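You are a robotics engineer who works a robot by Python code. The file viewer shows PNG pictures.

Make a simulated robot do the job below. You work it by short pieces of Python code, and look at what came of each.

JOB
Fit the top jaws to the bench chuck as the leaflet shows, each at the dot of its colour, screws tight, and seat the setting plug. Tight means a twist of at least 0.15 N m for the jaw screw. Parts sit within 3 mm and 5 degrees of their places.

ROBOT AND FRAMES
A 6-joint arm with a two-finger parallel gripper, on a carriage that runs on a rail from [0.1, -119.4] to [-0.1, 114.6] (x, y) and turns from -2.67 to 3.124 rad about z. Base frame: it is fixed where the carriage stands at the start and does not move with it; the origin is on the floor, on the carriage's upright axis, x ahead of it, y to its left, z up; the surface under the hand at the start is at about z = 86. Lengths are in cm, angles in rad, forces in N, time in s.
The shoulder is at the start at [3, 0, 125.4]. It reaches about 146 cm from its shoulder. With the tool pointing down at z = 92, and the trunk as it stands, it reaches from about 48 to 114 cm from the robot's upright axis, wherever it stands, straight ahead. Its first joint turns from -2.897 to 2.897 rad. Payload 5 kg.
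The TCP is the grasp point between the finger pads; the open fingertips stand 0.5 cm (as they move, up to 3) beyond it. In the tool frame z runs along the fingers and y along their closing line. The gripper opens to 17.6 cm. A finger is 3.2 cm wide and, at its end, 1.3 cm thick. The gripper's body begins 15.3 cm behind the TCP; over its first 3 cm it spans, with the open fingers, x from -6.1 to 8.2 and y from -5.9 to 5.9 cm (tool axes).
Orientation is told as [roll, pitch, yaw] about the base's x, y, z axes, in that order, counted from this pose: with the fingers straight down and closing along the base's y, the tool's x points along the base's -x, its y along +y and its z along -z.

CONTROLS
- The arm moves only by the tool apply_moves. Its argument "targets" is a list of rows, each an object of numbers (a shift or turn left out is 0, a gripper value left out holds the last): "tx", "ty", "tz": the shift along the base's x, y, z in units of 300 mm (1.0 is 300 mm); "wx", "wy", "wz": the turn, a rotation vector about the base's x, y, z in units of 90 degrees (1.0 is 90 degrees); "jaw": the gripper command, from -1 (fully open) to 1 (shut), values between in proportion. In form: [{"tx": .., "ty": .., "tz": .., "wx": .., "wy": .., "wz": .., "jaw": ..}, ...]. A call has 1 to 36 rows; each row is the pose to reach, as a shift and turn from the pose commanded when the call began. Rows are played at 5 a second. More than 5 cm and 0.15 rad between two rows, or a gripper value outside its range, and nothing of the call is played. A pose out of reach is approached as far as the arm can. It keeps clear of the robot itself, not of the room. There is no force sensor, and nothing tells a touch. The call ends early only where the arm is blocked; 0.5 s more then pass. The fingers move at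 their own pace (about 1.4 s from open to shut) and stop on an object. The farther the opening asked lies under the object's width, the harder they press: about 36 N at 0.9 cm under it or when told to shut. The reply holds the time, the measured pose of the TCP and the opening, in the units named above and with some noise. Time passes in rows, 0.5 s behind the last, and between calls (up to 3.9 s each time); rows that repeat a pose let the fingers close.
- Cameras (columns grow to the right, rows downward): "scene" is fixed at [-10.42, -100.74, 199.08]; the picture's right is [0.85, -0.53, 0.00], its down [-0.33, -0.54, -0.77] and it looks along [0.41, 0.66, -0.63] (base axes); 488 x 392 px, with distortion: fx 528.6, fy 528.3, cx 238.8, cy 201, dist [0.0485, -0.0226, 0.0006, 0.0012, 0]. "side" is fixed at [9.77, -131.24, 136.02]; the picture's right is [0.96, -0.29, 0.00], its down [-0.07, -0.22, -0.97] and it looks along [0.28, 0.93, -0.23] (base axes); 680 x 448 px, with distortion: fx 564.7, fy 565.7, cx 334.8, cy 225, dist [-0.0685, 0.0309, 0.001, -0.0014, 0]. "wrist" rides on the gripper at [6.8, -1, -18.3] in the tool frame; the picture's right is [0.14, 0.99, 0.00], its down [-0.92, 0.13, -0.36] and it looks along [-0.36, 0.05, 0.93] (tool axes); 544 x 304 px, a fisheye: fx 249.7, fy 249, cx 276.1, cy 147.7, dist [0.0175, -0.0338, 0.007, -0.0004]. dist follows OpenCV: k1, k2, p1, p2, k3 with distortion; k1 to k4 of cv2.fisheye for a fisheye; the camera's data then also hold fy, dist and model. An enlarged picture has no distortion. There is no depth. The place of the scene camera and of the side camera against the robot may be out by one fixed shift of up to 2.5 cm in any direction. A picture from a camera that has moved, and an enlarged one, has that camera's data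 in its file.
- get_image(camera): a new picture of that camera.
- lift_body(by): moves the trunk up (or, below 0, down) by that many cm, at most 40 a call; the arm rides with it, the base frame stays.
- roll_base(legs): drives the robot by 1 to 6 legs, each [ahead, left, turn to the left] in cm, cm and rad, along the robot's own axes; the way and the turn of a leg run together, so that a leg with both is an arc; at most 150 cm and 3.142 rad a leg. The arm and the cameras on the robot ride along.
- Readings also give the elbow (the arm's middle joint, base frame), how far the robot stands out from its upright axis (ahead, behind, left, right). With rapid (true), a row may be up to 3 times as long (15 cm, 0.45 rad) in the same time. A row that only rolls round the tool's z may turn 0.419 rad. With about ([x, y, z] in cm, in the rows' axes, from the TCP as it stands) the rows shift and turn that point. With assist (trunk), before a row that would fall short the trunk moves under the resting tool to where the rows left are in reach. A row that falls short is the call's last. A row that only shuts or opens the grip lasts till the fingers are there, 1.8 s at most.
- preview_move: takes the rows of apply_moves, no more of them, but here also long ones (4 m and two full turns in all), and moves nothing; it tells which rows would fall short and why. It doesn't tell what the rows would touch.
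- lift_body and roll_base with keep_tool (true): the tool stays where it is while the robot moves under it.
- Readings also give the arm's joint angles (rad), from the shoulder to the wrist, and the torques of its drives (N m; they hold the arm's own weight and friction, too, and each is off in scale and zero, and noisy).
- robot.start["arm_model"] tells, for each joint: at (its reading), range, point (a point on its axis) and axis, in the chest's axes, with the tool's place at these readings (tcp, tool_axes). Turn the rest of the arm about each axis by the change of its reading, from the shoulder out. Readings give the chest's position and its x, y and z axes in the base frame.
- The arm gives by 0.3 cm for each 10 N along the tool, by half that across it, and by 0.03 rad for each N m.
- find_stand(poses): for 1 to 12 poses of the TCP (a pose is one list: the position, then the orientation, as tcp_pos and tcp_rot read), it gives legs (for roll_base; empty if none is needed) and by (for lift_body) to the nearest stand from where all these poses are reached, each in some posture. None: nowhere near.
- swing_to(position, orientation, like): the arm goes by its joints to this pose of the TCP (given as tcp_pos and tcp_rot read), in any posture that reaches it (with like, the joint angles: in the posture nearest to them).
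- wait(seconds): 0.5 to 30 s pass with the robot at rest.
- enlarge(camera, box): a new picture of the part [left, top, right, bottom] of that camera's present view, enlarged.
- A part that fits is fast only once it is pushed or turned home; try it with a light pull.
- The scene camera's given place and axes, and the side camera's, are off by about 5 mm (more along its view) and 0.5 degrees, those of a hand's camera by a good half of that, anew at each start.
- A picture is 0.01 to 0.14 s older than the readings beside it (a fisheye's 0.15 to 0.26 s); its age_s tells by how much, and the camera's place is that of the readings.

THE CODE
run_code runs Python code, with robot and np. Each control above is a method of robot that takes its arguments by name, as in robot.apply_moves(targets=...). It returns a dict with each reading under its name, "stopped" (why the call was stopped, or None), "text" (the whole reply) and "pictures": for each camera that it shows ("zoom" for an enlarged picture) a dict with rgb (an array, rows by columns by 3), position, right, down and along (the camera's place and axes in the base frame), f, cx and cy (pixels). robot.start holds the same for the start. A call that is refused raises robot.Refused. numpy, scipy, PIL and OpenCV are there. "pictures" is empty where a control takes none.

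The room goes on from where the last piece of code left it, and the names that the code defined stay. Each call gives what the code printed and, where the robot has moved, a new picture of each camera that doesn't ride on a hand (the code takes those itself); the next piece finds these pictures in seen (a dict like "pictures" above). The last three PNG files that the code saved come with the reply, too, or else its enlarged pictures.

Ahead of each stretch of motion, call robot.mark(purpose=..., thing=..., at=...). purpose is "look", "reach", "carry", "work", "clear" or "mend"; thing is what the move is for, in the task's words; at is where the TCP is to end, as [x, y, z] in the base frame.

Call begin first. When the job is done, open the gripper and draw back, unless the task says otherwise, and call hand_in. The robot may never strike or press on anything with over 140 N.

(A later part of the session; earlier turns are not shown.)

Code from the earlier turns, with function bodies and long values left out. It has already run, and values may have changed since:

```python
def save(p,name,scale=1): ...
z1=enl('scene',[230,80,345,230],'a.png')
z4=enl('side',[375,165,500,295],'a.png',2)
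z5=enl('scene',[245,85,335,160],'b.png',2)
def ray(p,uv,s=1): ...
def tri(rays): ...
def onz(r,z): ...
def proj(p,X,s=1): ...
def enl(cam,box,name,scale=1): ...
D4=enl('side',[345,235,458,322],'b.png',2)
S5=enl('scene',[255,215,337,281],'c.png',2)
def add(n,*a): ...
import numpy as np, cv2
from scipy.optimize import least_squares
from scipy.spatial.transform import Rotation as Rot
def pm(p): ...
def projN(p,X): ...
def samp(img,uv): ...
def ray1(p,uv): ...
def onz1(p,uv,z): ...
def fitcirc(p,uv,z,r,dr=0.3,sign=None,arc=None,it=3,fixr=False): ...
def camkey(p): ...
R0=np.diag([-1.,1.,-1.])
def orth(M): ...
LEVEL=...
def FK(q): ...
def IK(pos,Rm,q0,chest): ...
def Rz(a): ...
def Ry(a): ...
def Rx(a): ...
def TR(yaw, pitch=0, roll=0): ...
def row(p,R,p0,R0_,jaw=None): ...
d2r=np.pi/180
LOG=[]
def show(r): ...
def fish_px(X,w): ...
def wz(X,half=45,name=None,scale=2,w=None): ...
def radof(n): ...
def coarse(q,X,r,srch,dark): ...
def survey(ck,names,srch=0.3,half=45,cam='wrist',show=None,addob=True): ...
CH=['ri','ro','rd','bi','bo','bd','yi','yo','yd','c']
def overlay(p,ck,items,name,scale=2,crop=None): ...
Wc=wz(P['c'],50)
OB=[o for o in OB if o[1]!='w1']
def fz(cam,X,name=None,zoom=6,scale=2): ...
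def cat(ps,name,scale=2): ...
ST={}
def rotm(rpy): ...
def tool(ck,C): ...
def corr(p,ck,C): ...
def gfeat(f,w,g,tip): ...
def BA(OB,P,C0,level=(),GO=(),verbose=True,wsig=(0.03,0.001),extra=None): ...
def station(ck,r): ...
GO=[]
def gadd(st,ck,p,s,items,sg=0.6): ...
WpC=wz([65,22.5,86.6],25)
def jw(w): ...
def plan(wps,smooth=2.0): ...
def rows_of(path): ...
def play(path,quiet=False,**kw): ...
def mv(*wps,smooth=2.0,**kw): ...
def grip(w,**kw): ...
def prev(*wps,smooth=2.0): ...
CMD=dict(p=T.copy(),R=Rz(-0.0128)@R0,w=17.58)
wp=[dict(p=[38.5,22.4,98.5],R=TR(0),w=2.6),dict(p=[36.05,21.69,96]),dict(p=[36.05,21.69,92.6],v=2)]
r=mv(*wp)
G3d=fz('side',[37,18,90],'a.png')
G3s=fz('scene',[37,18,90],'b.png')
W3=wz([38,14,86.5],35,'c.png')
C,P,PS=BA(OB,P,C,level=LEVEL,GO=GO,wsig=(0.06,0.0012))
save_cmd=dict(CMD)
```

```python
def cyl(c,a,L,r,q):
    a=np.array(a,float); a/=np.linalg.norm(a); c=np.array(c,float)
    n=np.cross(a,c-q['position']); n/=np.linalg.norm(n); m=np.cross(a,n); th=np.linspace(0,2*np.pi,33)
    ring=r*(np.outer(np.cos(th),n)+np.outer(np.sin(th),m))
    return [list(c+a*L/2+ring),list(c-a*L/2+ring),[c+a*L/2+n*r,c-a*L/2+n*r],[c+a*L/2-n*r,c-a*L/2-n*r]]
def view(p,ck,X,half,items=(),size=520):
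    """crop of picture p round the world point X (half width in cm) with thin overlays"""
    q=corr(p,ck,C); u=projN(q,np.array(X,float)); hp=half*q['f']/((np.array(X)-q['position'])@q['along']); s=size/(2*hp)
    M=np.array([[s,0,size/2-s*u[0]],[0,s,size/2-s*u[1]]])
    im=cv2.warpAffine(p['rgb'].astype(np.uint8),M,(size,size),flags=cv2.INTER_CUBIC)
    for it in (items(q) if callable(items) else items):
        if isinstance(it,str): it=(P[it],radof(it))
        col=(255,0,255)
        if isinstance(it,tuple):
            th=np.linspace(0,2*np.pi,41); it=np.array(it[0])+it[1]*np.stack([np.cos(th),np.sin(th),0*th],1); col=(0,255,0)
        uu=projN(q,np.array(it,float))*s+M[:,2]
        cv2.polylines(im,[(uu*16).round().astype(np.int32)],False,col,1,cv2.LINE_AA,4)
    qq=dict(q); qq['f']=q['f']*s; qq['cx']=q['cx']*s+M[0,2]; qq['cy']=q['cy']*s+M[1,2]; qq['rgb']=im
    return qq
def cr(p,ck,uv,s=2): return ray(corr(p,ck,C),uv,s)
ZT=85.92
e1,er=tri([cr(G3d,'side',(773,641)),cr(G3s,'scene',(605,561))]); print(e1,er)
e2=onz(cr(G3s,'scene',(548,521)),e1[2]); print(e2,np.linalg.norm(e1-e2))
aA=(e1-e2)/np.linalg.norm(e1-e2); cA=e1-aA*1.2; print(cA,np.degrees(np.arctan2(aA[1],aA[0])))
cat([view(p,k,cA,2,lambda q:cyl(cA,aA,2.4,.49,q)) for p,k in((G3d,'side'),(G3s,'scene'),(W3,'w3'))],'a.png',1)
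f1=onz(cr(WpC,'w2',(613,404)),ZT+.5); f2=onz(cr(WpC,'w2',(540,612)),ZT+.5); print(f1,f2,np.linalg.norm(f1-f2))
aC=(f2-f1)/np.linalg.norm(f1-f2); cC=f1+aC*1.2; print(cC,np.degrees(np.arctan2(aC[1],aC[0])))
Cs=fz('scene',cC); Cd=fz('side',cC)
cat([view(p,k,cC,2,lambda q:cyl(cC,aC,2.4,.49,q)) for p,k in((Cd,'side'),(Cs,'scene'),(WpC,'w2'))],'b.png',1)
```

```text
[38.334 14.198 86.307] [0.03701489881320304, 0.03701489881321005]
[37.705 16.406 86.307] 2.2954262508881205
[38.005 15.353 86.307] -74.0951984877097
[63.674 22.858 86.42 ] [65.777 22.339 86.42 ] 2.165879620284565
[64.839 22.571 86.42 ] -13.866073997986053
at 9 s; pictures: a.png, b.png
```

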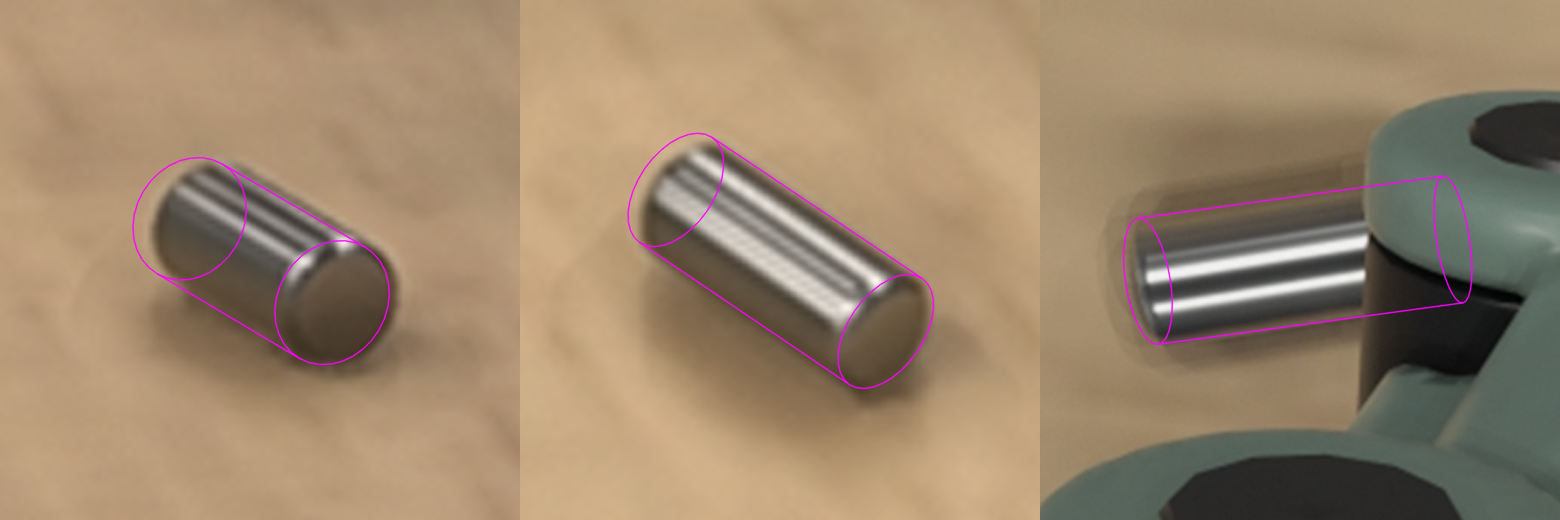

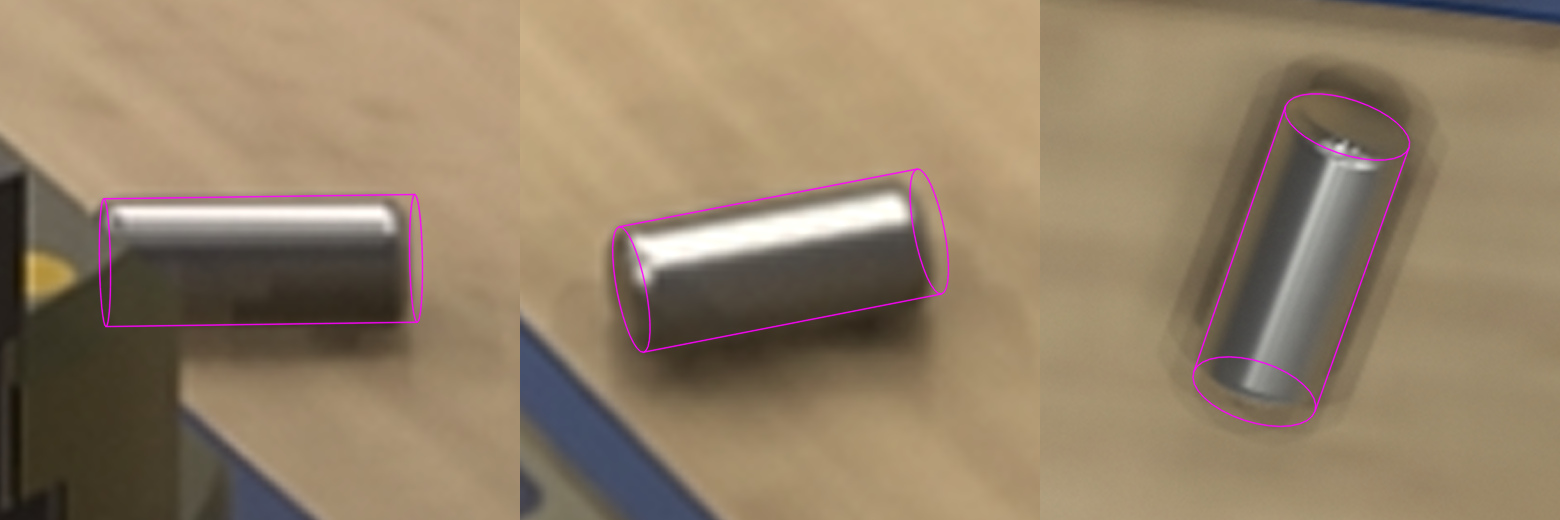

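```python
ZT=85.87
print('leaflet',tri([cr(S5,'scene',(622,136)),cr(D4,'side',(1055,590))]),tri([cr(z5,'scene',(303,28)),cr(z4,'side',(573,32))]),tri([cr(z1,'scene',(110,215),1),cr(z4,'side',(276,590))]))
print('plate',onz(cr(WpC,'w2',(822,314)),ZT+1.2), 'jaw end',onz(cr(Wc,'w1',(414,11)),92.02),onz(cr(Wc,'w1',(555,29)),92.02),onz(cr(Wc,'w1',(411,377)),92.02),onz(cr(Wc,'w1',(547,394)),92.02))
for n in P: print(n,P[n].round(2),end='; ')
lib6=r'''
def tipz(w): return 2.97-0.008*w*w
def hand_pts(w):
    t=tipz(w); o=[]
    for sy in(1,-1):
        for x in(-1.6,-.8,0,.8,1.6):
            for dz,th in((0,1.3),(.7,1.4),(1.5,1.9),(2.5,2.2),(3.3,2.4),(6,2.6),(7,2.6),(8,2.6)):
                for y in(0,th/2,th): o.append([x,sy*(w/2+y),t-dz])
            for f in(.25,.5,.75,1): o.append([x,sy*((w/2+3)*(1-f)+3.5*f),(t-9.5)*(1-f)-15.3*f])
        for dz in(4.52,9.52):
            for a in np.arange(0,6.28,.785):
                for x in(-1.95,0,1.95): o.append([x,sy*(w/2+1.89+1.2*np.cos(a)),t-dz+1.2*np.sin(a)])
    for x in(-6.1,1,8.2):
        for y in(-5.9,0,5.9):
            for z in(-15.3,-21,-27): o.append([x,y,z])
    for y in(-3.5,1.5):
        for z in(-16.5,-22): o.append([11,y,z])
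    for a in np.arange(0,6.28,.52):
        for z in(-28,-33.3,-38): o.append([8*np.cos(a),8*np.sin(a),z])
    return np.array(o)
def sd_box(X,c,h,yaw=0):
    d=np.abs((X-c)@Rz(yaw))-h; return np.linalg.norm(np.maximum(d,0),axis=1)+np.minimum(d.max(1),0)
def sd_cyl(X,c,r,z0,z1):
    d=np.stack([np.hypot(X[:,0]-c[0],X[:,1]-c[1])-r,np.abs(X[:,2]-(z0+z1)/2)-(z1-z0)/2],1); return np.linalg.norm(np.maximum(d,0),axis=1)+np.minimum(d.max(1),0)
OBS={}
def clear(path,skip=(),show=True):
    best={}
    for i,(p,R,w) in enumerate(path):
        X=p+hand_pts(max(w,0))@R.T
        for n,f in OBS.items():
            if n in skip: continue
            d=f(X).min()
            if n not in best or d<best[n][0]: best[n]=(round(float(d),2),i)
    b=sorted(best.items(),key=lambda kv:kv[1][0])[:5]
    if show: print('clearance',b,'of',len(path))
    return b
def joints(path,q0=None,show=True):
    q=np.array(q0 if q0 is not None else LOG[-1]['joint angles']); Q=[]; Rb=Rz(BASE[1])
    for p,R,w in path:
        q,e=IK(Rb.T@(p-BASE[0]),Rb.T@R,q,np.zeros(3)); Q.append(q)
    Q=np.array(Q)
    if show: print('q end',Q[-1].round(2),'min',Q.min(0).round(2),'max',Q.max(0).round(2),'step',np.abs(np.diff(Q,axis=0)).max(0).round(2) if len(Q)>1 else '')
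    return Q
'''
open('lib6.py','w').write(lib6); exec(lib6)
BASE=(np.array([-0.08,66.42,107.4]),-0.0128)
cc=P['c']
OBS['table']=lambda X:sd_box(X,np.array([63,0,ZT-2]),np.array([32.5,200,2]))
OBS['plate']=lambda X:sd_box(X,np.array([cc[0],cc[1],ZT+.6]),np.array([10.2,10.2,.6]))
OBS['chuck']=lambda X:sd_cyl(X,cc,8.95,ZT,90.85)
for k in 'rby':
    u=P[k+'o']-cc; yaw=np.arctan2(u[1],u[0]); c=cc+Rz(yaw)@np.array([5.85,0,0]); c[2]=91.42
    OBS['m'+k]=(lambda c,yaw:lambda X:sd_box(X,c,np.array([2.95,1.1,.6]),yaw))(c,yaw)
for n in('s1','s2','s3'): OBS[n]=(lambda c:lambda X:sd_cyl(X,c,.65,ZT,89.7))(P[n].copy())
OBS['plug']=(lambda c:lambda X:sd_cyl(X,c,2.6,ZT,95.4))(P['plug'].copy())
OBS['pinB']=(lambda c:lambda X:sd_cyl(X,c,.5,ZT,88.25))(P['pinB'].copy())
OBS['rack']=lambda X:sd_box(X,np.array([*P['rk2'][:2],ZT+.95]),np.array([1.7,7,.95]))
OBS['blk']=lambda X:sd_box(X,np.array([*P['blk'][:2],ZT+1.3]),np.array([3.3,3.3,1.3]))
OBS['prack']=lambda X:sd_box(X,np.array([*P['pk2'][:2],ZT+.6]),np.array([1.6,7,.6]))
for k in 'rby':
    u=P['J'+k+'o']-P['J'+k+'d']; yaw=np.arctan2(u[1],u[0]); c=P['J'+k+'i'].copy(); c[2]=ZT+1.73
    OBS['J'+k]=(lambda c,yaw:lambda X:sd_box(X,c,np.array([3.15,1.1,1.73]),yaw))(c,yaw)
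```

```text
leaflet (array([74.628, -6.865, 86.118]), [0.02441145706028677, 0.024411457060270175]) (array([ 88.781,  35.386, 112.401]), [0.0051637986502986845, 0.005163798650315266]) (array([73.959, 35.147, 86.109]), [0.16689706496443585, 0.16689706496442544])
plate [62.325 24.656 87.07 ] jaw end [43.729 13.455 92.02 ] [43.698 15.812 92.02 ] [49.438 13.446 92.02 ] [49.414 15.838 92.02 ]
Jbd [54.43 49.8  89.31]; Jbi [53.18 48.06 88.09]; Jbo [52.02 46.44 88.09]; Jrd [63.44 36.06 89.31]; Jri [61.4  36.68 88.1 ]; Jro [59.49 37.26 88.09]; Jyd [70.45 48.42 89.31]; Jyi [69.77 46.39 88.1 ]; Jyo [69.16 44.49 88.09]; bd [54.43 18.09 92.03]; bi [55.22 19.48 92.02]; blk [ 68.51 -10.33  88.48]; bo [56.21 21.22 92.02]; c [52.43 14.61 90.85]; key_l [45.83 -0.86 86.33]; key_s [ 47.63 -10.35  86.21]; pinA [36.08 21.65 88.24]; pinA_b [36.07 21.67 85.96]; pinB [68.24 14.47 88.24]; pinB_b [68.27 14.5  85.94]; pinC_r [65.84 22.17 86.45]; pk1 [46.35 45.99 87.21]; pk2 [46.37 41.59 87.21]; pk3 [46.38 37.19 87.21]; pl_s1 [43.31 23.66 87.42]; pl_s2 [43.36  5.51 87.43]; pl_s3 [61.54  5.53 87.41]; plug [68.45  4.49 95.24]; rd [48.44 14.6  92.03]; ri [46.84 14.6  92.02]; rk1 [56.51 -7.96 87.78]; rk2 [ 56.52 -12.35  87.78]; rk3 [ 56.53 -16.75  87.78]; ro [44.85 14.6  92.02]; s1 [ 39.65 -15.98  89.7 ]; s1_b [ 39.63 -16.04  85.94]; s2 [61.98  0.26 89.7 ]; s2_b [61.97  0.23 85.97]; s3 [ 63.19 -18.56  89.7 ]; s3_b [ 63.19 -18.59  85.96]; yd [54.45 11.16 92.03]; yi [55.24  9.79 92.02]; yo [56.25  8.07 92.02];
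at 9 s; pictures: none, as the robot has not moved
```

```python
def leaf(X):
    b=np.array([74.3,14.2,86.]); up=np.array([14.5,0,26.4]); L=np.linalg.norm(up); up/=L; n=np.array([-up[2],0,up[0]])
    Y=np.stack([(X-b)@n+10,X[:,1]-b[1],(X-b)@up-L/2],1); return sd_box(Y,np.zeros(3),np.array([10,21.3,L/2]))
OBS['leaf']=leaf
def slant(c,az,al,s,h0,camup,L=2.35,w=1.0):
    u=np.array([np.cos(az),np.sin(az),0]); K=np.array(c)+(s-L/2)*u; K[2]=ZT+h0
    R=TR(az,al,np.pi if camup else 0); T=K-R@np.array([-1.58 if camup else 1.58,0,tipz(w)])
    return T,R,R.T@(np.array(c)-T),R.T@u
cA=np.array([38.03,15.3,86.37]); alA=57*d2r
TA,RA,ctA,atA=slant(cA,106*d2r,alA,0.58,0.06,True); print(TA,ctA,atA)
RI=TR(0,np.pi/2-alA,0); print(RI@atA)
wpA=[dict(p=TA+[-1.0,0.5,5.5],R=TR(-60*d2r,-45*d2r),w=2.0,v=2.5),dict(p=TA+[-0.2,0,3.0],R=RA,v=1.5),dict(p=TA+[0,0,1.6],v=0.7)]
path=plan(wpA,3); clear(path); joints(path); prev(*wpA,smooth=3)
clear([(TA,RA,2.0)]); clear([(TA,RA,1.0)]); joints([(TA,RA,1)],q0=joints(path,show=False)[-1])
TI=P['ro']+[0,0,1.175-0.7]-RI@ctA; print(TI); clear([(TI,RI,1.0)])
sv=dict(CMD); CMD.update(p=TA,R=RA,w=1.)
pth=plan([dict(p=TA+[0,0,5],v=2),dict(p=TA+[1,1,11],R=TR(-40*d2r,-10*d2r)),dict(p=TI+[0,0,3],R=RI)],3); clear(pth); joints(pth,q0=joints(path,show=False)[-1]); CMD.update(sv)
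```

```text
[38.642 13.167 88.868] [-0.887 -0.     3.221] [0.545 0.    0.839]
[-0.  0. -1.]
clearance [('chuck', (0.61, 16)), ('mr', (0.85, 16)), ('plate', (1.56, 16)), ('table', (1.66, 16)), ('my', (9.28, 16))] of 17
q end [1.06 0.97 0.   1.43 0.18 1.72 0.15] min [ 0.9   0.41  0.    1.43 -0.08  0.51 -0.9 ] max [1.06 0.97 0.   2.24 0.18 1.72 0.15] step [0.03 0.05 0.   0.08 0.05 0.12 0.11]
17 rows: every row is in reach
clearance [('table', (0.06, 0)), ('plate', (0.43, 0)), ('chuck', (0.61, 0)), ('mr', (0.98, 0)), ('s1', (8.74, 0))] of 1
clearance [('table', (0.04, 0)), ('plate', (0.55, 0)), ('chuck', (1.11, 0)), ('mr', (1.47, 0)), ('s1', (8.74, 0))] of 1
q end [1.06 0.99 0.   1.43 0.18 1.7  0.14] min [1.06 0.99 0.   1.43 0.18 1.7  0.14] max [1.06 0.99 0.   1.43 0.18 1.7  0.14] step 
[42.348 14.605 94.715]
clearance [('mr', (0.21, 0)), ('chuck', (0.97, 0)), ('plate', (4.29, 0)), ('table', (5.49, 0)), ('mb', (7.79, 0))] of 1
clearance [('table', (0.44, 0)), ('plate', (0.95, 0)), ('chuck', (1.09, 2)), ('mr', (1.32, 1)), ('mb', (8.73, 20))] of 21
q end [ 1.17  0.41  0.    2.25  1.18  0.58 -2.23] min [ 0.94  0.38  0.    1.43 -0.02  0.5  -2.23] max [1.17 0.98 0.   2.25 1.18 1.73 0.15] step [0.04 0.06 0.   0.07 0.24 0.12 0.35]
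at 9 s; pictures: scene, side
```

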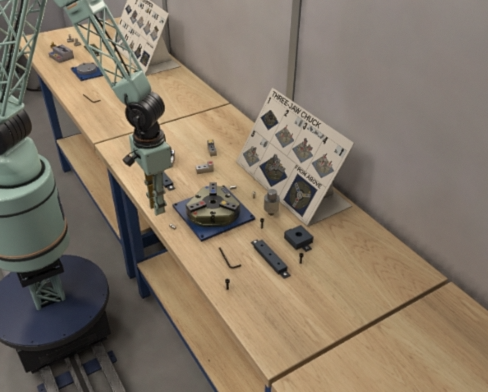

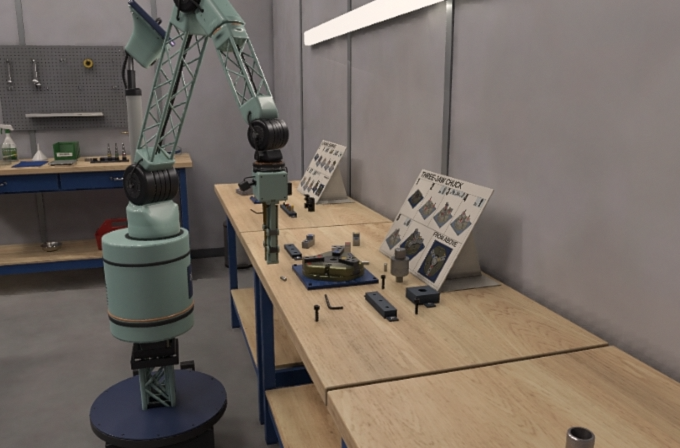

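```python
robot.mark(purpose='mend',thing='fallen pin',at=[float(x) for x in TA])
wpA=[dict(p=TA+[-2.0,0.5,6.0],R=TR(-64*d2r,-48*d2r),w=2.0,v=2,om=0.1),dict(p=TA+[-0.8,0,3.8],R=RA,v=1.0,om=0.07),dict(p=TA+[-0.1,0,2.0],v=0.6)]
path=plan(wpA,3); clear(path); r=play(path); station('w4',r)
w4=robot.get_image(camera='wrist')['pictures']['wrist']; save(w4,'a.png',2)
G4d=fz('side',[38,14,88],'b.png'); G4s=fz('scene',[38,14,88],'c.png')
```

```text
clearance [('chuck', (0.71, 23)), ('mr', (0.93, 23)), ('plate', (1.95, 23)), ('table', (2.06, 23)), ('my', (9.4, 23))] of 24
t 14.4 stop None cmd [38.54 13.17 90.87] err [ 0.03  0.04 -0.3 ] [0.001 0.003 0.003] w 2.01 q [1.06 0.97 0.   1.44 0.18 1.72 0.15] tq [-2.16, -68.84, 3.72, -15.58, 0.65, 3.02, 0.16]
at 14 s; pictures: scene, side, a.png, b.png, c.png
```

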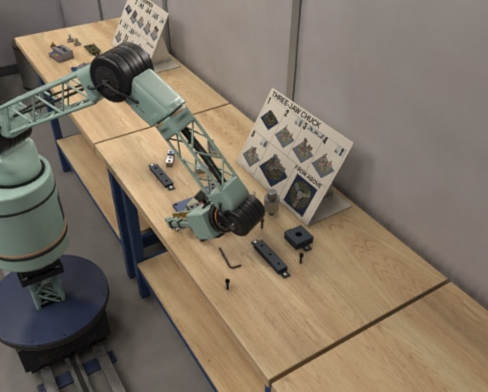

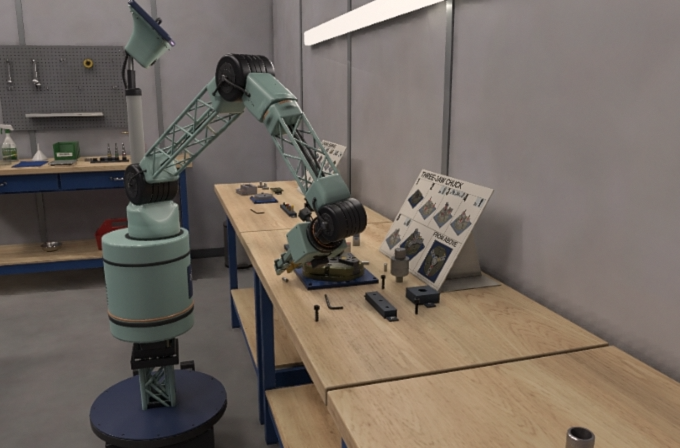

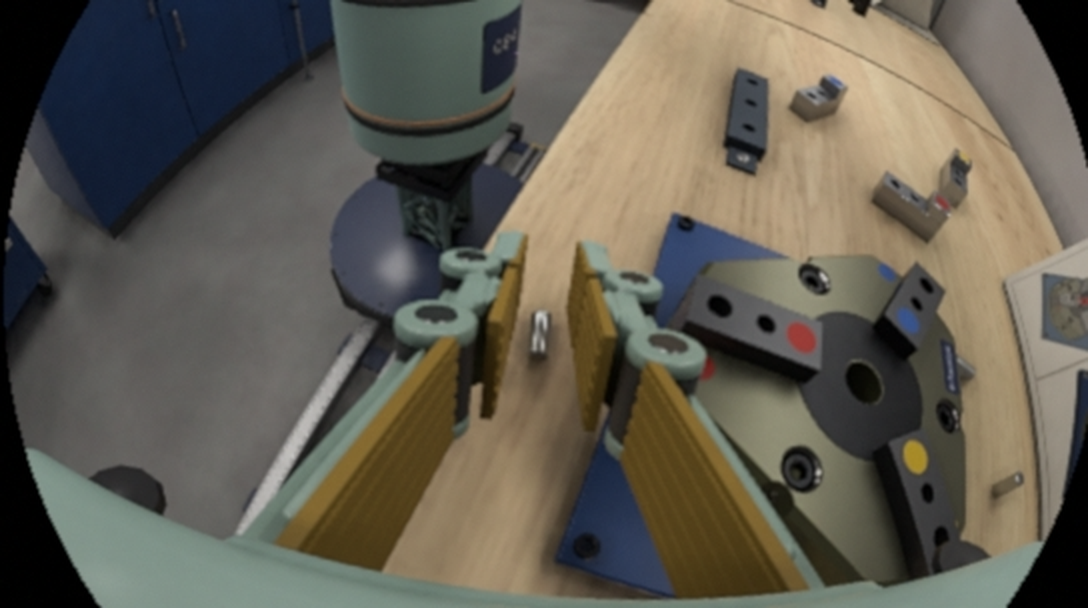

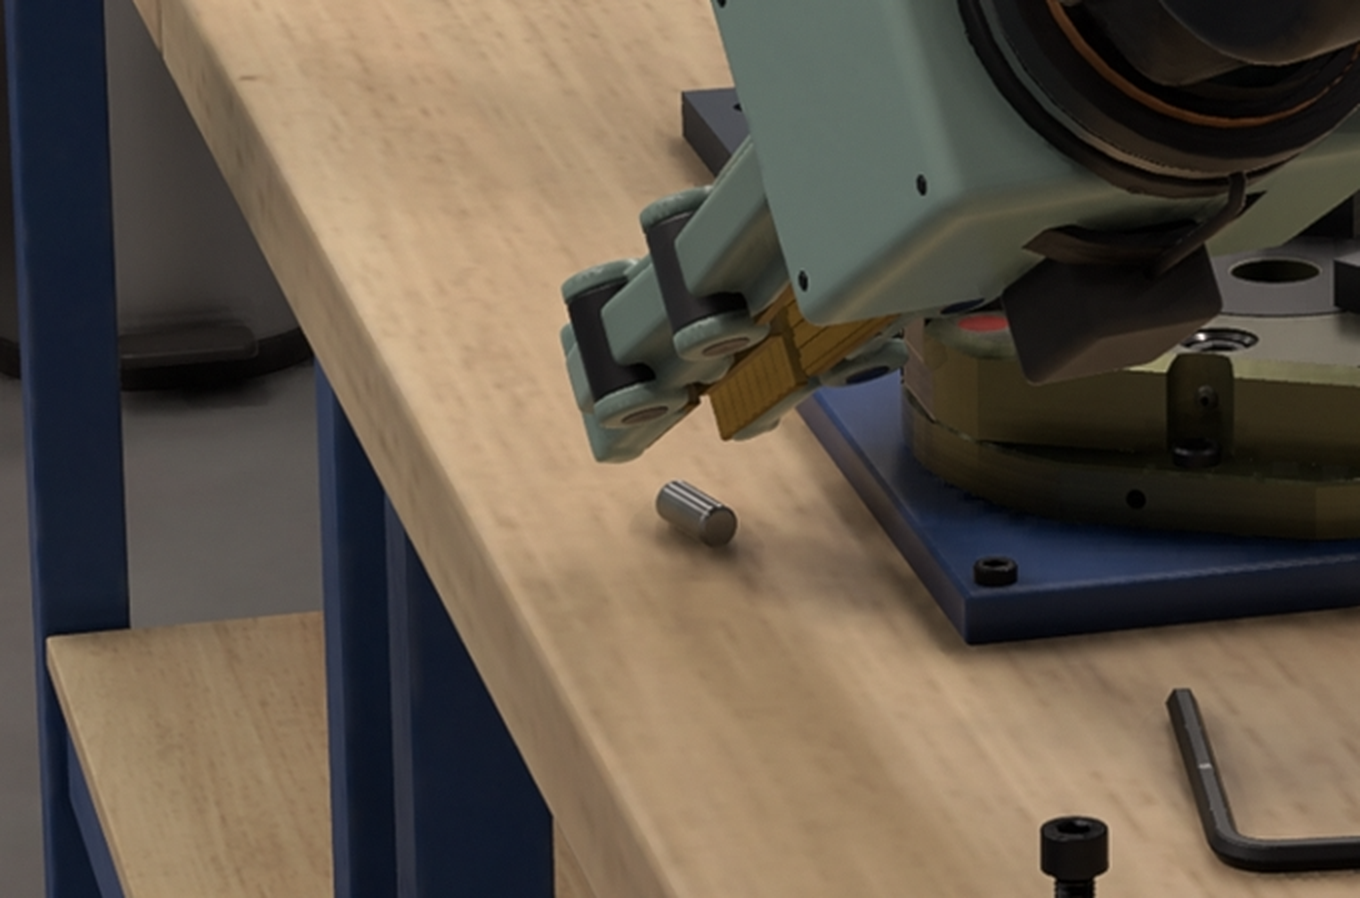

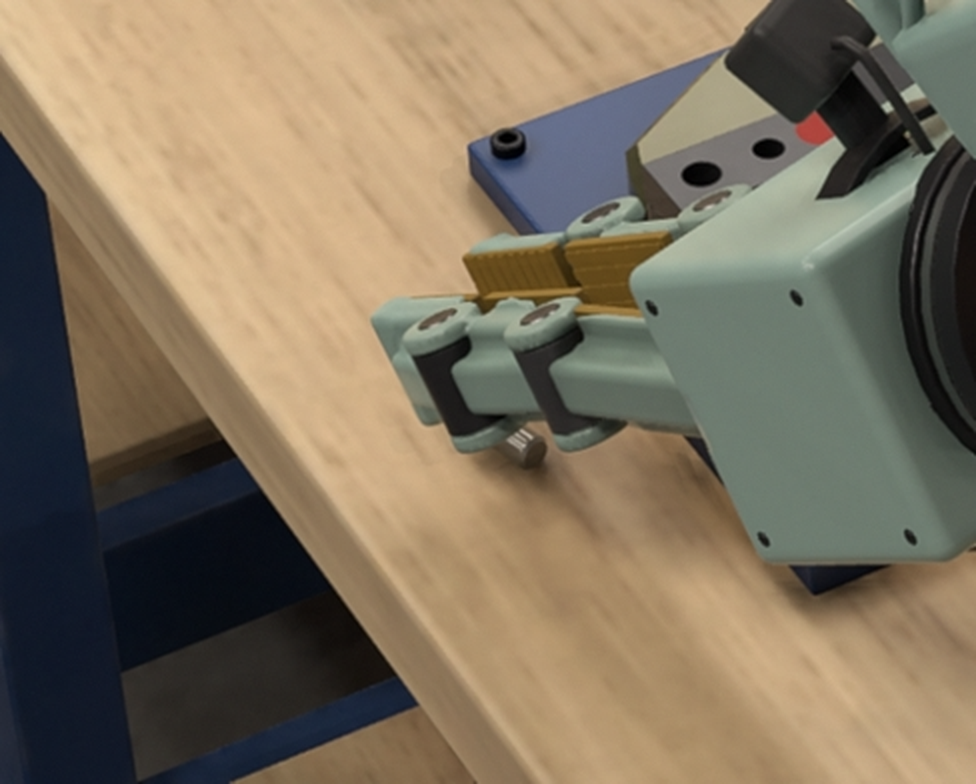

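```python
o=survey('w4',CH+['pk1','pk2','pk3','Jrd','Jro','Jri'],srch=0.5)
gadd('w4','side',G4d,2,[(('h1',-1,-1),(646,415)),(('h2',-1,-1),(726,344)),(('h1',1,-1),(868,375)),(('pad',1,-1),(722,440))])
gadd('w4','scene',G4s,2,[(('h1',-1),(438,320)),(('h2',-1),(540,315)),(('h1',1),(603,213)),(('h2',1),(712,201)),(('pad',1,1),(463,257))])
C,P,PS=BA(OB,P,C,level=LEVEL,GO=GO,wsig=(0.06,0.0012))
T,R=tool('w4',C); print(T,T-CMD['p'],Rot.from_matrix(R@CMD['R'].T).as_rotvec())
for n in ['ro','bo','yo','c','pinA','pinB']: print(n,P[n],PS[n])
o_,d_=cr(G4d,'side',(1032,383))
for yy in(-2,0,2):
    t=(yy-R[:,1]@(o_-T))/(R[:,1]@d_); X=o_+t*d_; print(yy,X,R.T@(X-T))
W4=wz(cA,30)
cat([view(p,k,cA,2,lambda q:cyl(cA,aA,2.35,.495,q)) for p,k in((G4d,'side'),(G3s,'scene'),(W4,'w4'))],'a.png',1)
```

```text
ri [-0.002 -0.016] 0.431 0.004 
ro [-0.001 -0.022] 0.528 0.004 
rd [ 0.002 -0.005] 0.692 0.002 
bi [ 0.008 -0.052] 0.418 0.006 
bo [ 0.019 -0.053] 0.516 0.008 
bd [ 0.006 -0.035] 0.698 0.002 
c [-0.005 -0.029] 1.039 0.003 
Jrd [ 0.072 -0.056] 0.735 0.004 
Jro [ 0.064 -0.064] 0.51 0.01 
Jri [ 0.069 -0.061] 0.43 0.01 
yi [-0.02 -0.03] 0.422 0.006 
yo [-0.026 -0.025] 0.514 0.006 
yd [-0.009 -0.017] 0.701 0.002 
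pk1 [ 0.121 -0.1  ] 0.541 0.006 
pk2 [ 0.106 -0.089] 0.542 0.006 
pk3 [ 0.09 -0.07] 0.546 0.004 
shift [ 0.1738 -1.2573  0.2318] +- [0.3783 0.422  0.3682]
scene [ 0.1749  0.0716 -0.1199  0.0017 -0.0018  0.0015] +- [0.3506 0.351  0.3536 0.0005 0.0008 0.0007]
side [-0.155  -0.2066  0.146  -0.0032  0.0062 -0.0003] +- [0.3505 0.3525 0.3518 0.0004 0.0009 0.0005]
mount [ 0.2526 -0.1793  0.4311 -0.0007  0.0005  0.0006] +- [0.0211 0.0214 0.053  0.0008 0.0007 0.0007]
g [1.5769 1.7026 1.8703 4.5236 9.5187 0.0496] +- [0.0119 0.0123 0.026  0.025  0.0295 0.0242]
w0 [-0.0167 -0.0309  0.0388 -0.0003 -0.0031 -0.001 ] +- [0.0657 0.1103 0.0427 0.0007 0.0008 0.0007]
w1 [ 0.0676  0.0031 -0.0841 -0.001  -0.0004 -0.0007] +- [0.0391 0.0376 0.0413 0.0006 0.0007 0.0007]
w2 [-0.0401 -0.0764  0.0015 -0.0004  0.0002  0.0004] +- [0.0371 0.037  0.0309 0.0006 0.0007 0.0007]
w3 [-0.0007  0.1095 -0.0226  0.003   0.0002 -0.0007] +- [0.0366 0.0374 0.0374 0.0006 0.0009 0.0007]
w4 [-0.0225 -0.0216  0.0422  0.      0.0007  0.0017] +- [0.0384 0.0431 0.0379 0.0007 0.0008 0.0008]
tipw0 [0.4529 0.0319] +- [0.0435 0.0295]
tipw1 [ 0.5162 -0.01  ] +- [0.0379 0.0262]
tipw2 [ 0.5186 -0.0106] +- [0.0478 0.0287]
tipw3 [ 2.9258 -0.0593] +- [0.0451 0.0615]
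tipw4 [2.8468 0.0494] +- [0.0554 0.0511]
scene n 43 rms 0.38 []
side n 43 rms 0.57 [('Jbi', [2.7, 0.1]), ('Jyi', [2.8, 0.3])]
w0 n 22 rms 0.62 []
w1 n 25 rms 0.41 []
w2 n 24 rms 0.46 []
w3 n 11 rms 0.54 []
w4 n 16 rms 0.43 []
grip rms 1.1 [('w0', 'side', ('h2', -1), [-2.1, -0.2]), ('w0', 'side', ('h1', -1), [2.2, -0.1]), ('w0', 'scene', ('h2', 1), [2.3, 2.6]), ('w0', 'scene', ('h1', 1), [0.9, -2.2]), ('w3', 'scene', ('h2', -1), [-0.9, -2.0]), ('w4', 'side', ('h1', -1, -1), [-2.0, -0.1]), ('w4', 'side', ('h2', -1, -1), [3.0, 1.2]), ('w4', 'side', ('h1', 1, -1), [2.0, -1.3])]
[38.547 13.188 90.612] [ 0.006  0.021 -0.256] [0.001 0.004 0.004]
ro [44.843 14.615 91.994] [0.034 0.04  0.049]
bo [56.221 21.214 91.996] [0.038 0.038 0.049]
yo [56.241  8.061 91.996] [0.04  0.045 0.049]
c [52.432 14.609 90.819] [0.036 0.04  0.05 ]
pinA [36.085 21.675 88.214] [0.043 0.079 0.064]
pinB [68.241 14.452 88.211] [0.066 0.08  0.066]
-2 [41.686 -4.671 94.845] [ -6.231  -2.    -17.433]
0 [42.644 -0.826 93.597] [ -5.416  -0.    -13.884]
2 [43.602  3.019 92.349] [ -4.601   2.    -10.335]
at 14 s; pictures: a.png
```

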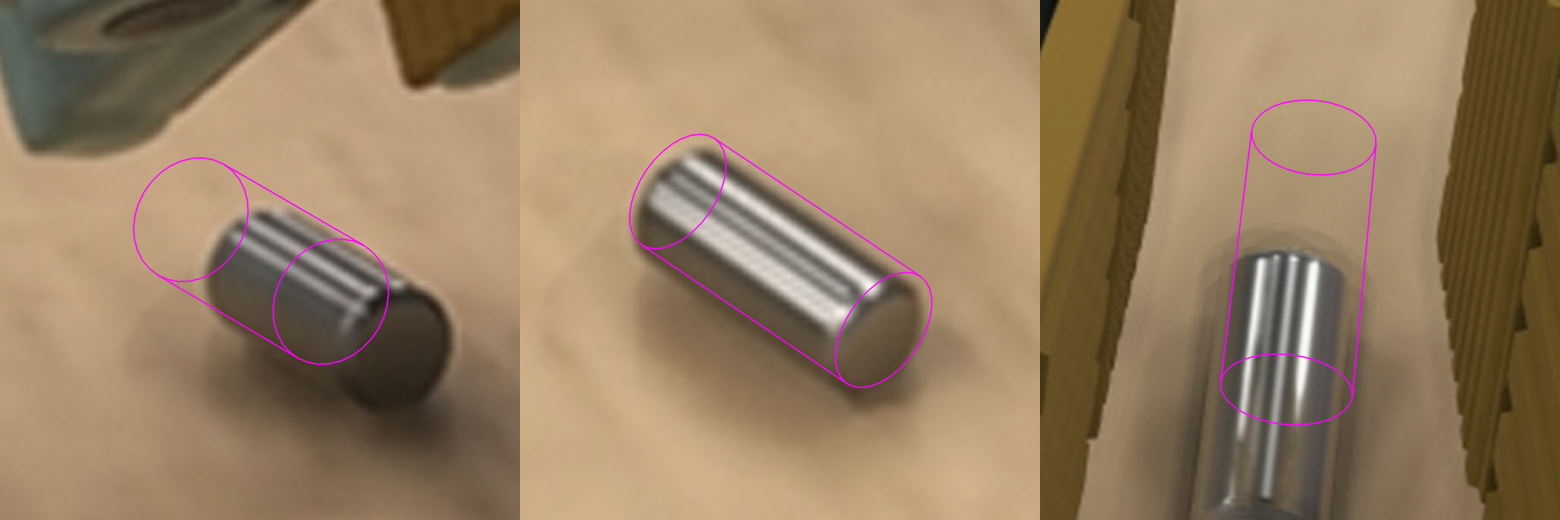

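```python
def pinA_end(p,uv): return onz(cr(p,'side',uv),86.33)
print(pinA_end(G3d,(773,641)),pinA_end(G4d,(718,527)))
r=robot.wait(seconds=1.5); show(r); station('w5',r)
G5d=fz('side',[38,14,88]); W5=wz(cA+[0.3,-1.2,0],30); W4b=W4
o=survey('w5',['ri','ro','rd','c','yd','bd'],srch=0.3)
c2=cA+aA*1.3
cat([view(p,k,c2,2,lambda q:cyl(c2,aA,2.35,.495,q)) for p,k in((G4d,'side'),(G5d,'side'),(W5,'w5'))],'a.png',1)
Cd2=fz('side',[67,18,87]); cat([view(p,k,[66.5,18.5,87],4.5,lambda q:cyl(cC,aC,2.35,.495,q)+[(P['pinB'],.5)]) for p,k in((Cd,'side'),(Cd2,'side'))],'b.png',1)
```

```text
[38.347 14.101 86.33 ] [38.612 12.979 86.33 ]
{'t': 15.9, 'stopped': None, 'tcp_pos': [38.56, 13.21, 90.6], 'tcp_rot': [-0.006, 0.998, -1.293], 'grip_width': 2.01, 'joint angles': [1.059, 0.967, 0.0, 1.436, 0.182, 1.721, 0.148], 'joint torques': [-3.68, -67.44, 2.24, -15.75, 0.74, 3.05, 0.11]}
ri [0.028 0.073] 0.436 0.004 
ro [0.012 0.071] 0.535 0.004 
rd [0.043 0.076] 0.699 0.001 
c [0.054 0.066] 1.047 0.003 
yd [0.075 0.047] 0.705 0.002 
bd [0.08  0.096] 0.704 0.002
at 16 s; pictures: scene, side, a.png, b.png
```

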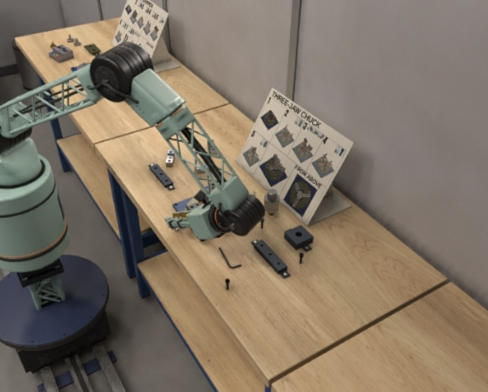

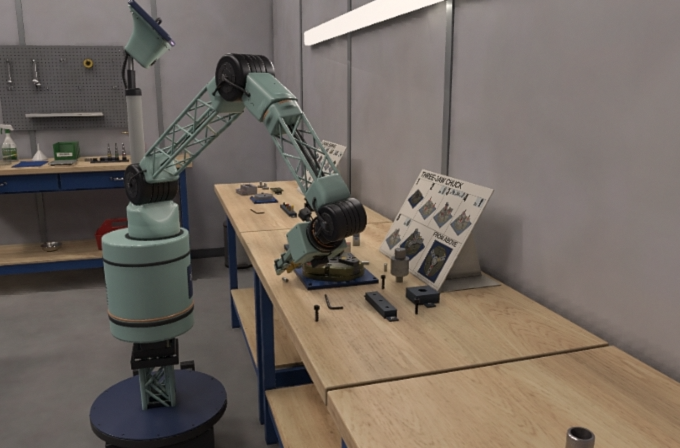

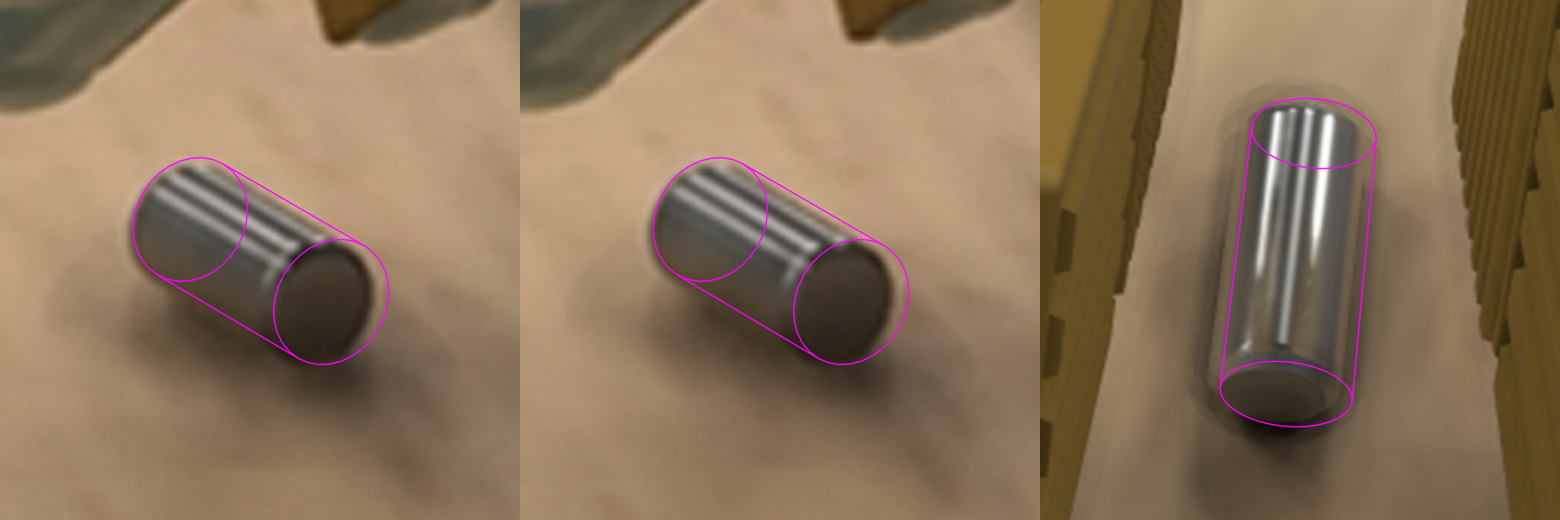

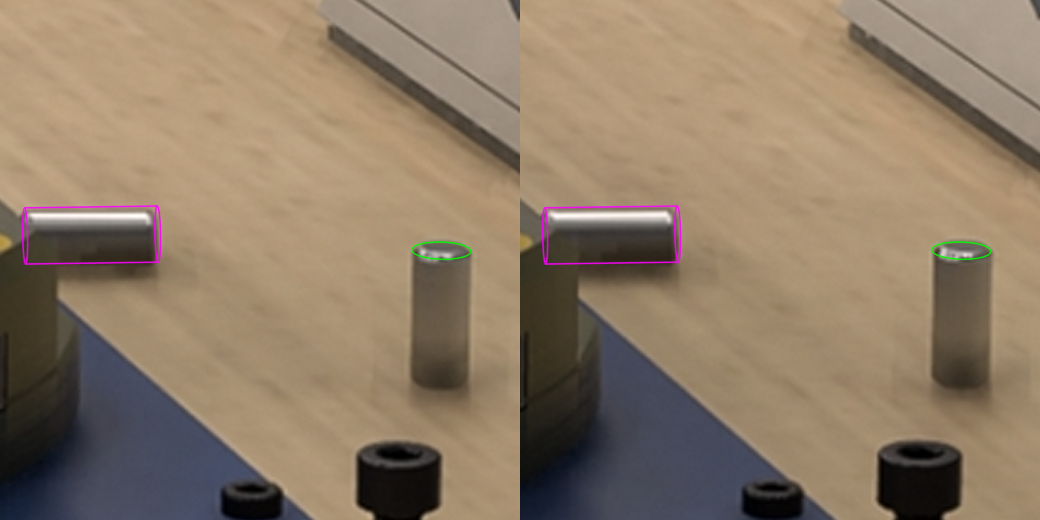

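```python
lib7=r'''
def resect(ck,sig=(0.1,0.002)):
    js=[o for o in OB if o[1]==ck]; p={k:v for k,v in js[0][2].items() if k!='rgb'}
    X=np.array([P[o[0]] for o in js]); m=np.array([[(o[3][0]-o[2]['cx'])/o[2]['f'],(o[3][1]-o[2]['cy'])/o[2]['f']] for o in js]); w=np.array([o[2]['f']/o[4] for o in js])
    def f(y):
        q=corr(p,ck,{**C,ck:y}); c=(X-q['position'])@pm(q).T
        return np.r_[((c[:,:2]/c[:,2:]-m)*w[:,None]).ravel(),y[:3]/sig[0],y[3:]/sig[1]]
    s=least_squares(f,np.zeros(6),loss='soft_l1',f_scale=2,x_scale='jac'); C[ck]=s.x
    sd=np.sqrt(np.diag(np.linalg.inv(s.jac.T@s.jac))); T,R=tool(ck,C)
    OFF['p']=T-CMD['p']; OFF['R']=R@CMD['R'].T
    print(ck,'n',len(js),'rms',np.sqrt((s.fun[:-6]**2).mean()).round(2),'T',T,'off',OFF['p'],Rot.from_matrix(OFF['R']).as_rotvec().round(4),'sd',sd[:3])
    return T,R
OFF={}
NST=[10]
def look(names,r=None,srch=0.35,quiet=True):
    import io,contextlib
    NST[0]+=1; ck='w%d'%NST[0]; station(ck,r or LOG[-1]); b=io.StringIO()
    with contextlib.redirect_stdout(b): survey(ck,names,srch=srch)
    print('used',[o[0] for o in OB if o[1]==ck]) if quiet else print(b.getvalue())
    T,R=resect(ck); return ck,T,R
def aim(T,R):
    """command that should bring the true tool to T,R, by the last measured offset"""
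    return dict(p=np.array(T)-OFF['p'],R=OFF['R'].T@R)
'''
open('lib7.py','w').write(lib7); exec(lib7)
lib6=lib6.replace("o.append([11,y,z])","o+= [[10.5,y,z],[-10.5,-y,z]]"); sv=OBS; exec(lib6); OBS=sv
resect('w5'); resect('w4')
ZT=85.85
cA=np.array([38.31,14.07,86.345]); azA=105*d2r; aA=-np.array([np.cos(azA),np.sin(azA),0])
cat([view(p,k,cA,1.7,lambda q:cyl(cA,aA,2.35,.495,q)) for p,k in((G5d,'side'),(G4s,'scene'),(W5,'w5'))],'a.png',1)
TA,RA,ctA,atA=slant(cA,azA,alA,0.58,0.07,True,w=2.5); print(TA); clear([(TA,RA,2.0)])
```

```text
w5 n 6 rms 0.42 T [38.573 13.22  90.504] off [ 0.031  0.052 -0.365] [0.002 0.004 0.004] sd [0.006 0.016 0.02 ]
w4 n 16 rms 0.43 T [38.549 13.188 90.61 ] off [ 0.007  0.021 -0.258] [0.001 0.004 0.004] sd [0.004 0.004 0.008]
[38.875 11.961 88.835]
clearance [('table', (0.04, 0)), ('plate', (0.24, 0)), ('chuck', (0.75, 0)), ('mr', (1.04, 0)), ('s1', (5.67, 0))] of 1
at 16 s; pictures: a.png
```

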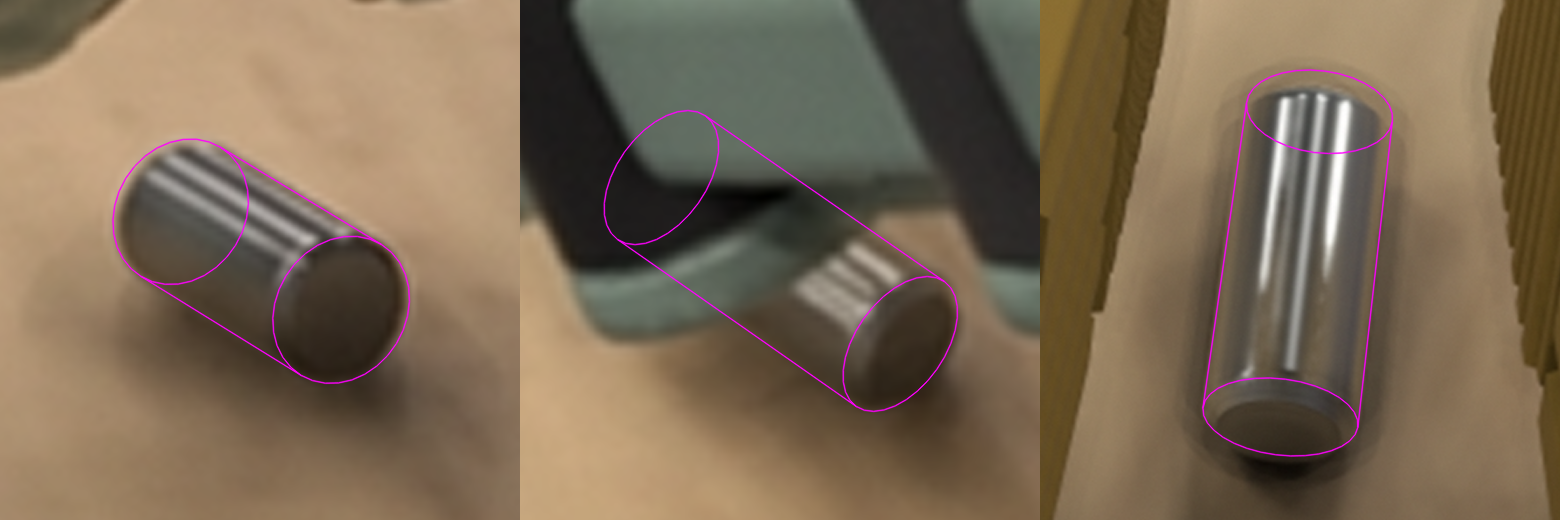

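```python
WP={}
for o in OB:
    if o[1] not in('scene','side'): WP.setdefault(o[1],o[2])
RD={k:(v[0].copy(),v[1].copy()) for k,v in ST.items()}
ms=np.array([RD[k][1].T@(np.array(WP[k]['position'])-RD[k][0]) for k in WP]); print(ms, ms.mean(0))
MN=Rot.from_matrix([orth(pm(WP[k])@RD[k][1]) for k in WP]).mean().as_matrix(); print(MN); mN=np.array([6.84,-1.0,-18.3])
def station(ck,r,w=None):
    w=w or robot.get_image(camera='wrist')['pictures']['wrist']
    R=orth(pm(w)).T@MN; ST[ck]=(np.array(w['position'])-R@mN,R,r['grip_width']); RD[ck]=(np.array(r['tcp_pos'],float),rotm(r['tcp_rot']))
for k in WP:
    R=orth(pm(WP[k])).T@MN; ST[k]=(np.array(WP[k]['position'])-R@mN,R,ST[k][2])
def extra(Cx,X):
    o=[]
    for k in RD:
        if k in Cx and k!='w0':
            T,R=tool(k,Cx); o+=list((T-RD[k][0])/0.06)+list(Rot.from_matrix(R@RD[k][1].T).as_rotvec()/0.0015)
    return o
C,P,PS=BA(OB,P,C,level=LEVEL,GO=GO,wsig=(0.06,0.0012),extra=extra)
for k in WP: print(k,tool(k,C)[0],'read',tool(k,C)[0]-RD[k][0],Rot.from_matrix(tool(k,C)[1]@RD[k][1].T).as_rotvec().round(4))
for n in ['ro','bo','yo','c','pinA','pinB','pinB_b']: print(n,P[n],PS[n])
resect('w5'); resect('w4')
cat([view(p,k,cA,1.7,lambda q:cyl(cA,aA,2.35,.495,q)) for p,k in((G5d,'side'),(G4s,'scene'),(W5,'w5'))],'a.png',1)
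```

```text
[[  6.959  -0.937 -18.31 ]
 [  6.857  -1.031 -18.221]
 [  6.888  -0.961 -18.251]
 [  6.847  -1.121 -18.339]
 [  6.963  -1.088 -18.421]
 [  7.01   -1.11  -18.405]] [  6.921  -1.041 -18.325]
[[ 0.138  0.99   0.   ]
 [-0.923  0.129 -0.363]
 [-0.359  0.05   0.932]]
shift [ 0.3229 -1.1401  0.2042] +- [0.3671 0.3925 0.3643]
scene [ 0.1639  0.0408 -0.156   0.0016 -0.0011  0.0023] +- [0.3495 0.3491 0.3531 0.0005 0.0007 0.0006]
side [-0.1275 -0.1634  0.1793 -0.0033  0.0072 -0.0001] +- [0.3494 0.35   0.3519 0.0004 0.0007 0.0005]
mount [ 0.2461 -0.2646  0.3867 -0.0001  0.001   0.0017] +- [0.0184 0.0187 0.0457 0.0006 0.0005 0.0006]
g [1.583  1.7263 1.8664 4.5525 9.5395 0.0803] +- [0.0119 0.0117 0.023  0.0239 0.0272 0.0228]
w0 [ 0.1415  0.0461  0.0317  0.0009 -0.001  -0.0005] +- [0.0517 0.0835 0.0397 0.0006 0.0007 0.0006]
w1 [ 0.066   0.0601 -0.0589 -0.0006 -0.0009 -0.0004] +- [0.0286 0.0267 0.0329 0.0005 0.0006 0.0005]
w2 [-0.0119 -0.0278  0.0358  0.0001  0.0005  0.0007] +- [0.0264 0.025  0.0228 0.0005 0.0006 0.0005]
w3 [ 0.0386  0.1545 -0.0124  0.0035 -0.001  -0.001 ] +- [0.0248 0.0261 0.0272 0.0005 0.0008 0.0005]
w4 [-0.0085 -0.024   0.0065  0.0008  0.0004  0.0018] +- [0.0247 0.0271 0.0262 0.0006 0.0006 0.0006]
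w5 [ 0.0216 -0.0037 -0.1128  0.0006  0.0005  0.0007] +- [0.025  0.0282 0.0291 0.0009 0.0008 0.0008]
tipw0 [0.4662 0.0151] +- [0.0404 0.0273]
tipw1 [ 0.4601 -0.0062] +- [0.0343 0.0258]
tipw2 [0.4989 0.0046] +- [0.0466 0.0284]
tipw3 [ 2.8785 -0.0549] +- [0.0396 0.0584]
tipw4 [2.8748 0.0359] +- [0.0498 0.0478]
scene n 43 rms 0.35 []
side n 43 rms 0.56 [('Jbi', [2.5, 0.1]), ('Jyi', [3.1, 0.2])]
w0 n 22 rms 0.4 []
w1 n 25 rms 0.43 []
w2 n 24 rms 0.43 []
w3 n 11 rms 0.46 []
w4 n 16 rms 0.45 []
w5 n 6 rms 0.3 []
grip rms 1.02 [('w0', 'side', ('h1', -1), [2.1, 0.0]), ('w0', 'scene', ('h2', 1), [1.6, 2.1]), ('w0', 'scene', ('h1', 1), [-0.0, -2.7]), ('w4', 'side', ('h1', -1, -1), [-2.4, -0.8]), ('w4', 'side', ('h2', -1, -1), [2.3, 0.7])]
w0 [ 56.603 -37.531 119.182] read [0.023 0.109 0.042] [ 0.    -0.001  0.001]
w1 [ 55.932  27.933 119.129] read [ 0.042  0.013 -0.141] [-0.001 -0.001 -0.001]
w2 [ 55.948  27.956 101.262] read [-0.042 -0.014 -0.008] [-0.001 -0.    -0.001]
w3 [36.016 21.697 92.448] read [-0.014  0.007  0.008] [0.002 0.001 0.001]
w4 [38.506 13.138 90.75 ] read [-0.064 -0.072  0.18 ] [0.001 0.    0.   ]
w5 [38.531 13.158 90.663] read [-0.029 -0.052  0.063] [-0.001 -0.001 -0.002]
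ro [44.812 14.628 92.058] [0.022 0.029 0.037]
bo [56.176 21.237 92.063] [0.027 0.027 0.037]
yo [56.209  8.093 92.063] [0.029 0.033 0.037]
c [52.394 14.632 90.885] [0.026 0.029 0.038]
pinA [36.054 21.673 88.297] [0.034 0.074 0.055]
pinB [68.18  14.473 88.293] [0.057 0.075 0.057]
pinB_b [68.227 14.514 85.995] [0.063 0.09  0.062]
w5 n 6 rms 0.27 T [38.532 13.164 90.657] off [-0.009 -0.003 -0.211] [0.    0.003 0.001] sd [0.006 0.016 0.02 ]
w4 n 16 rms 0.41 T [38.504 13.136 90.757] off [-0.038 -0.031 -0.111] [0.003 0.004 0.003] sd [0.004 0.004 0.008]
at 16 s; pictures: a.png
```

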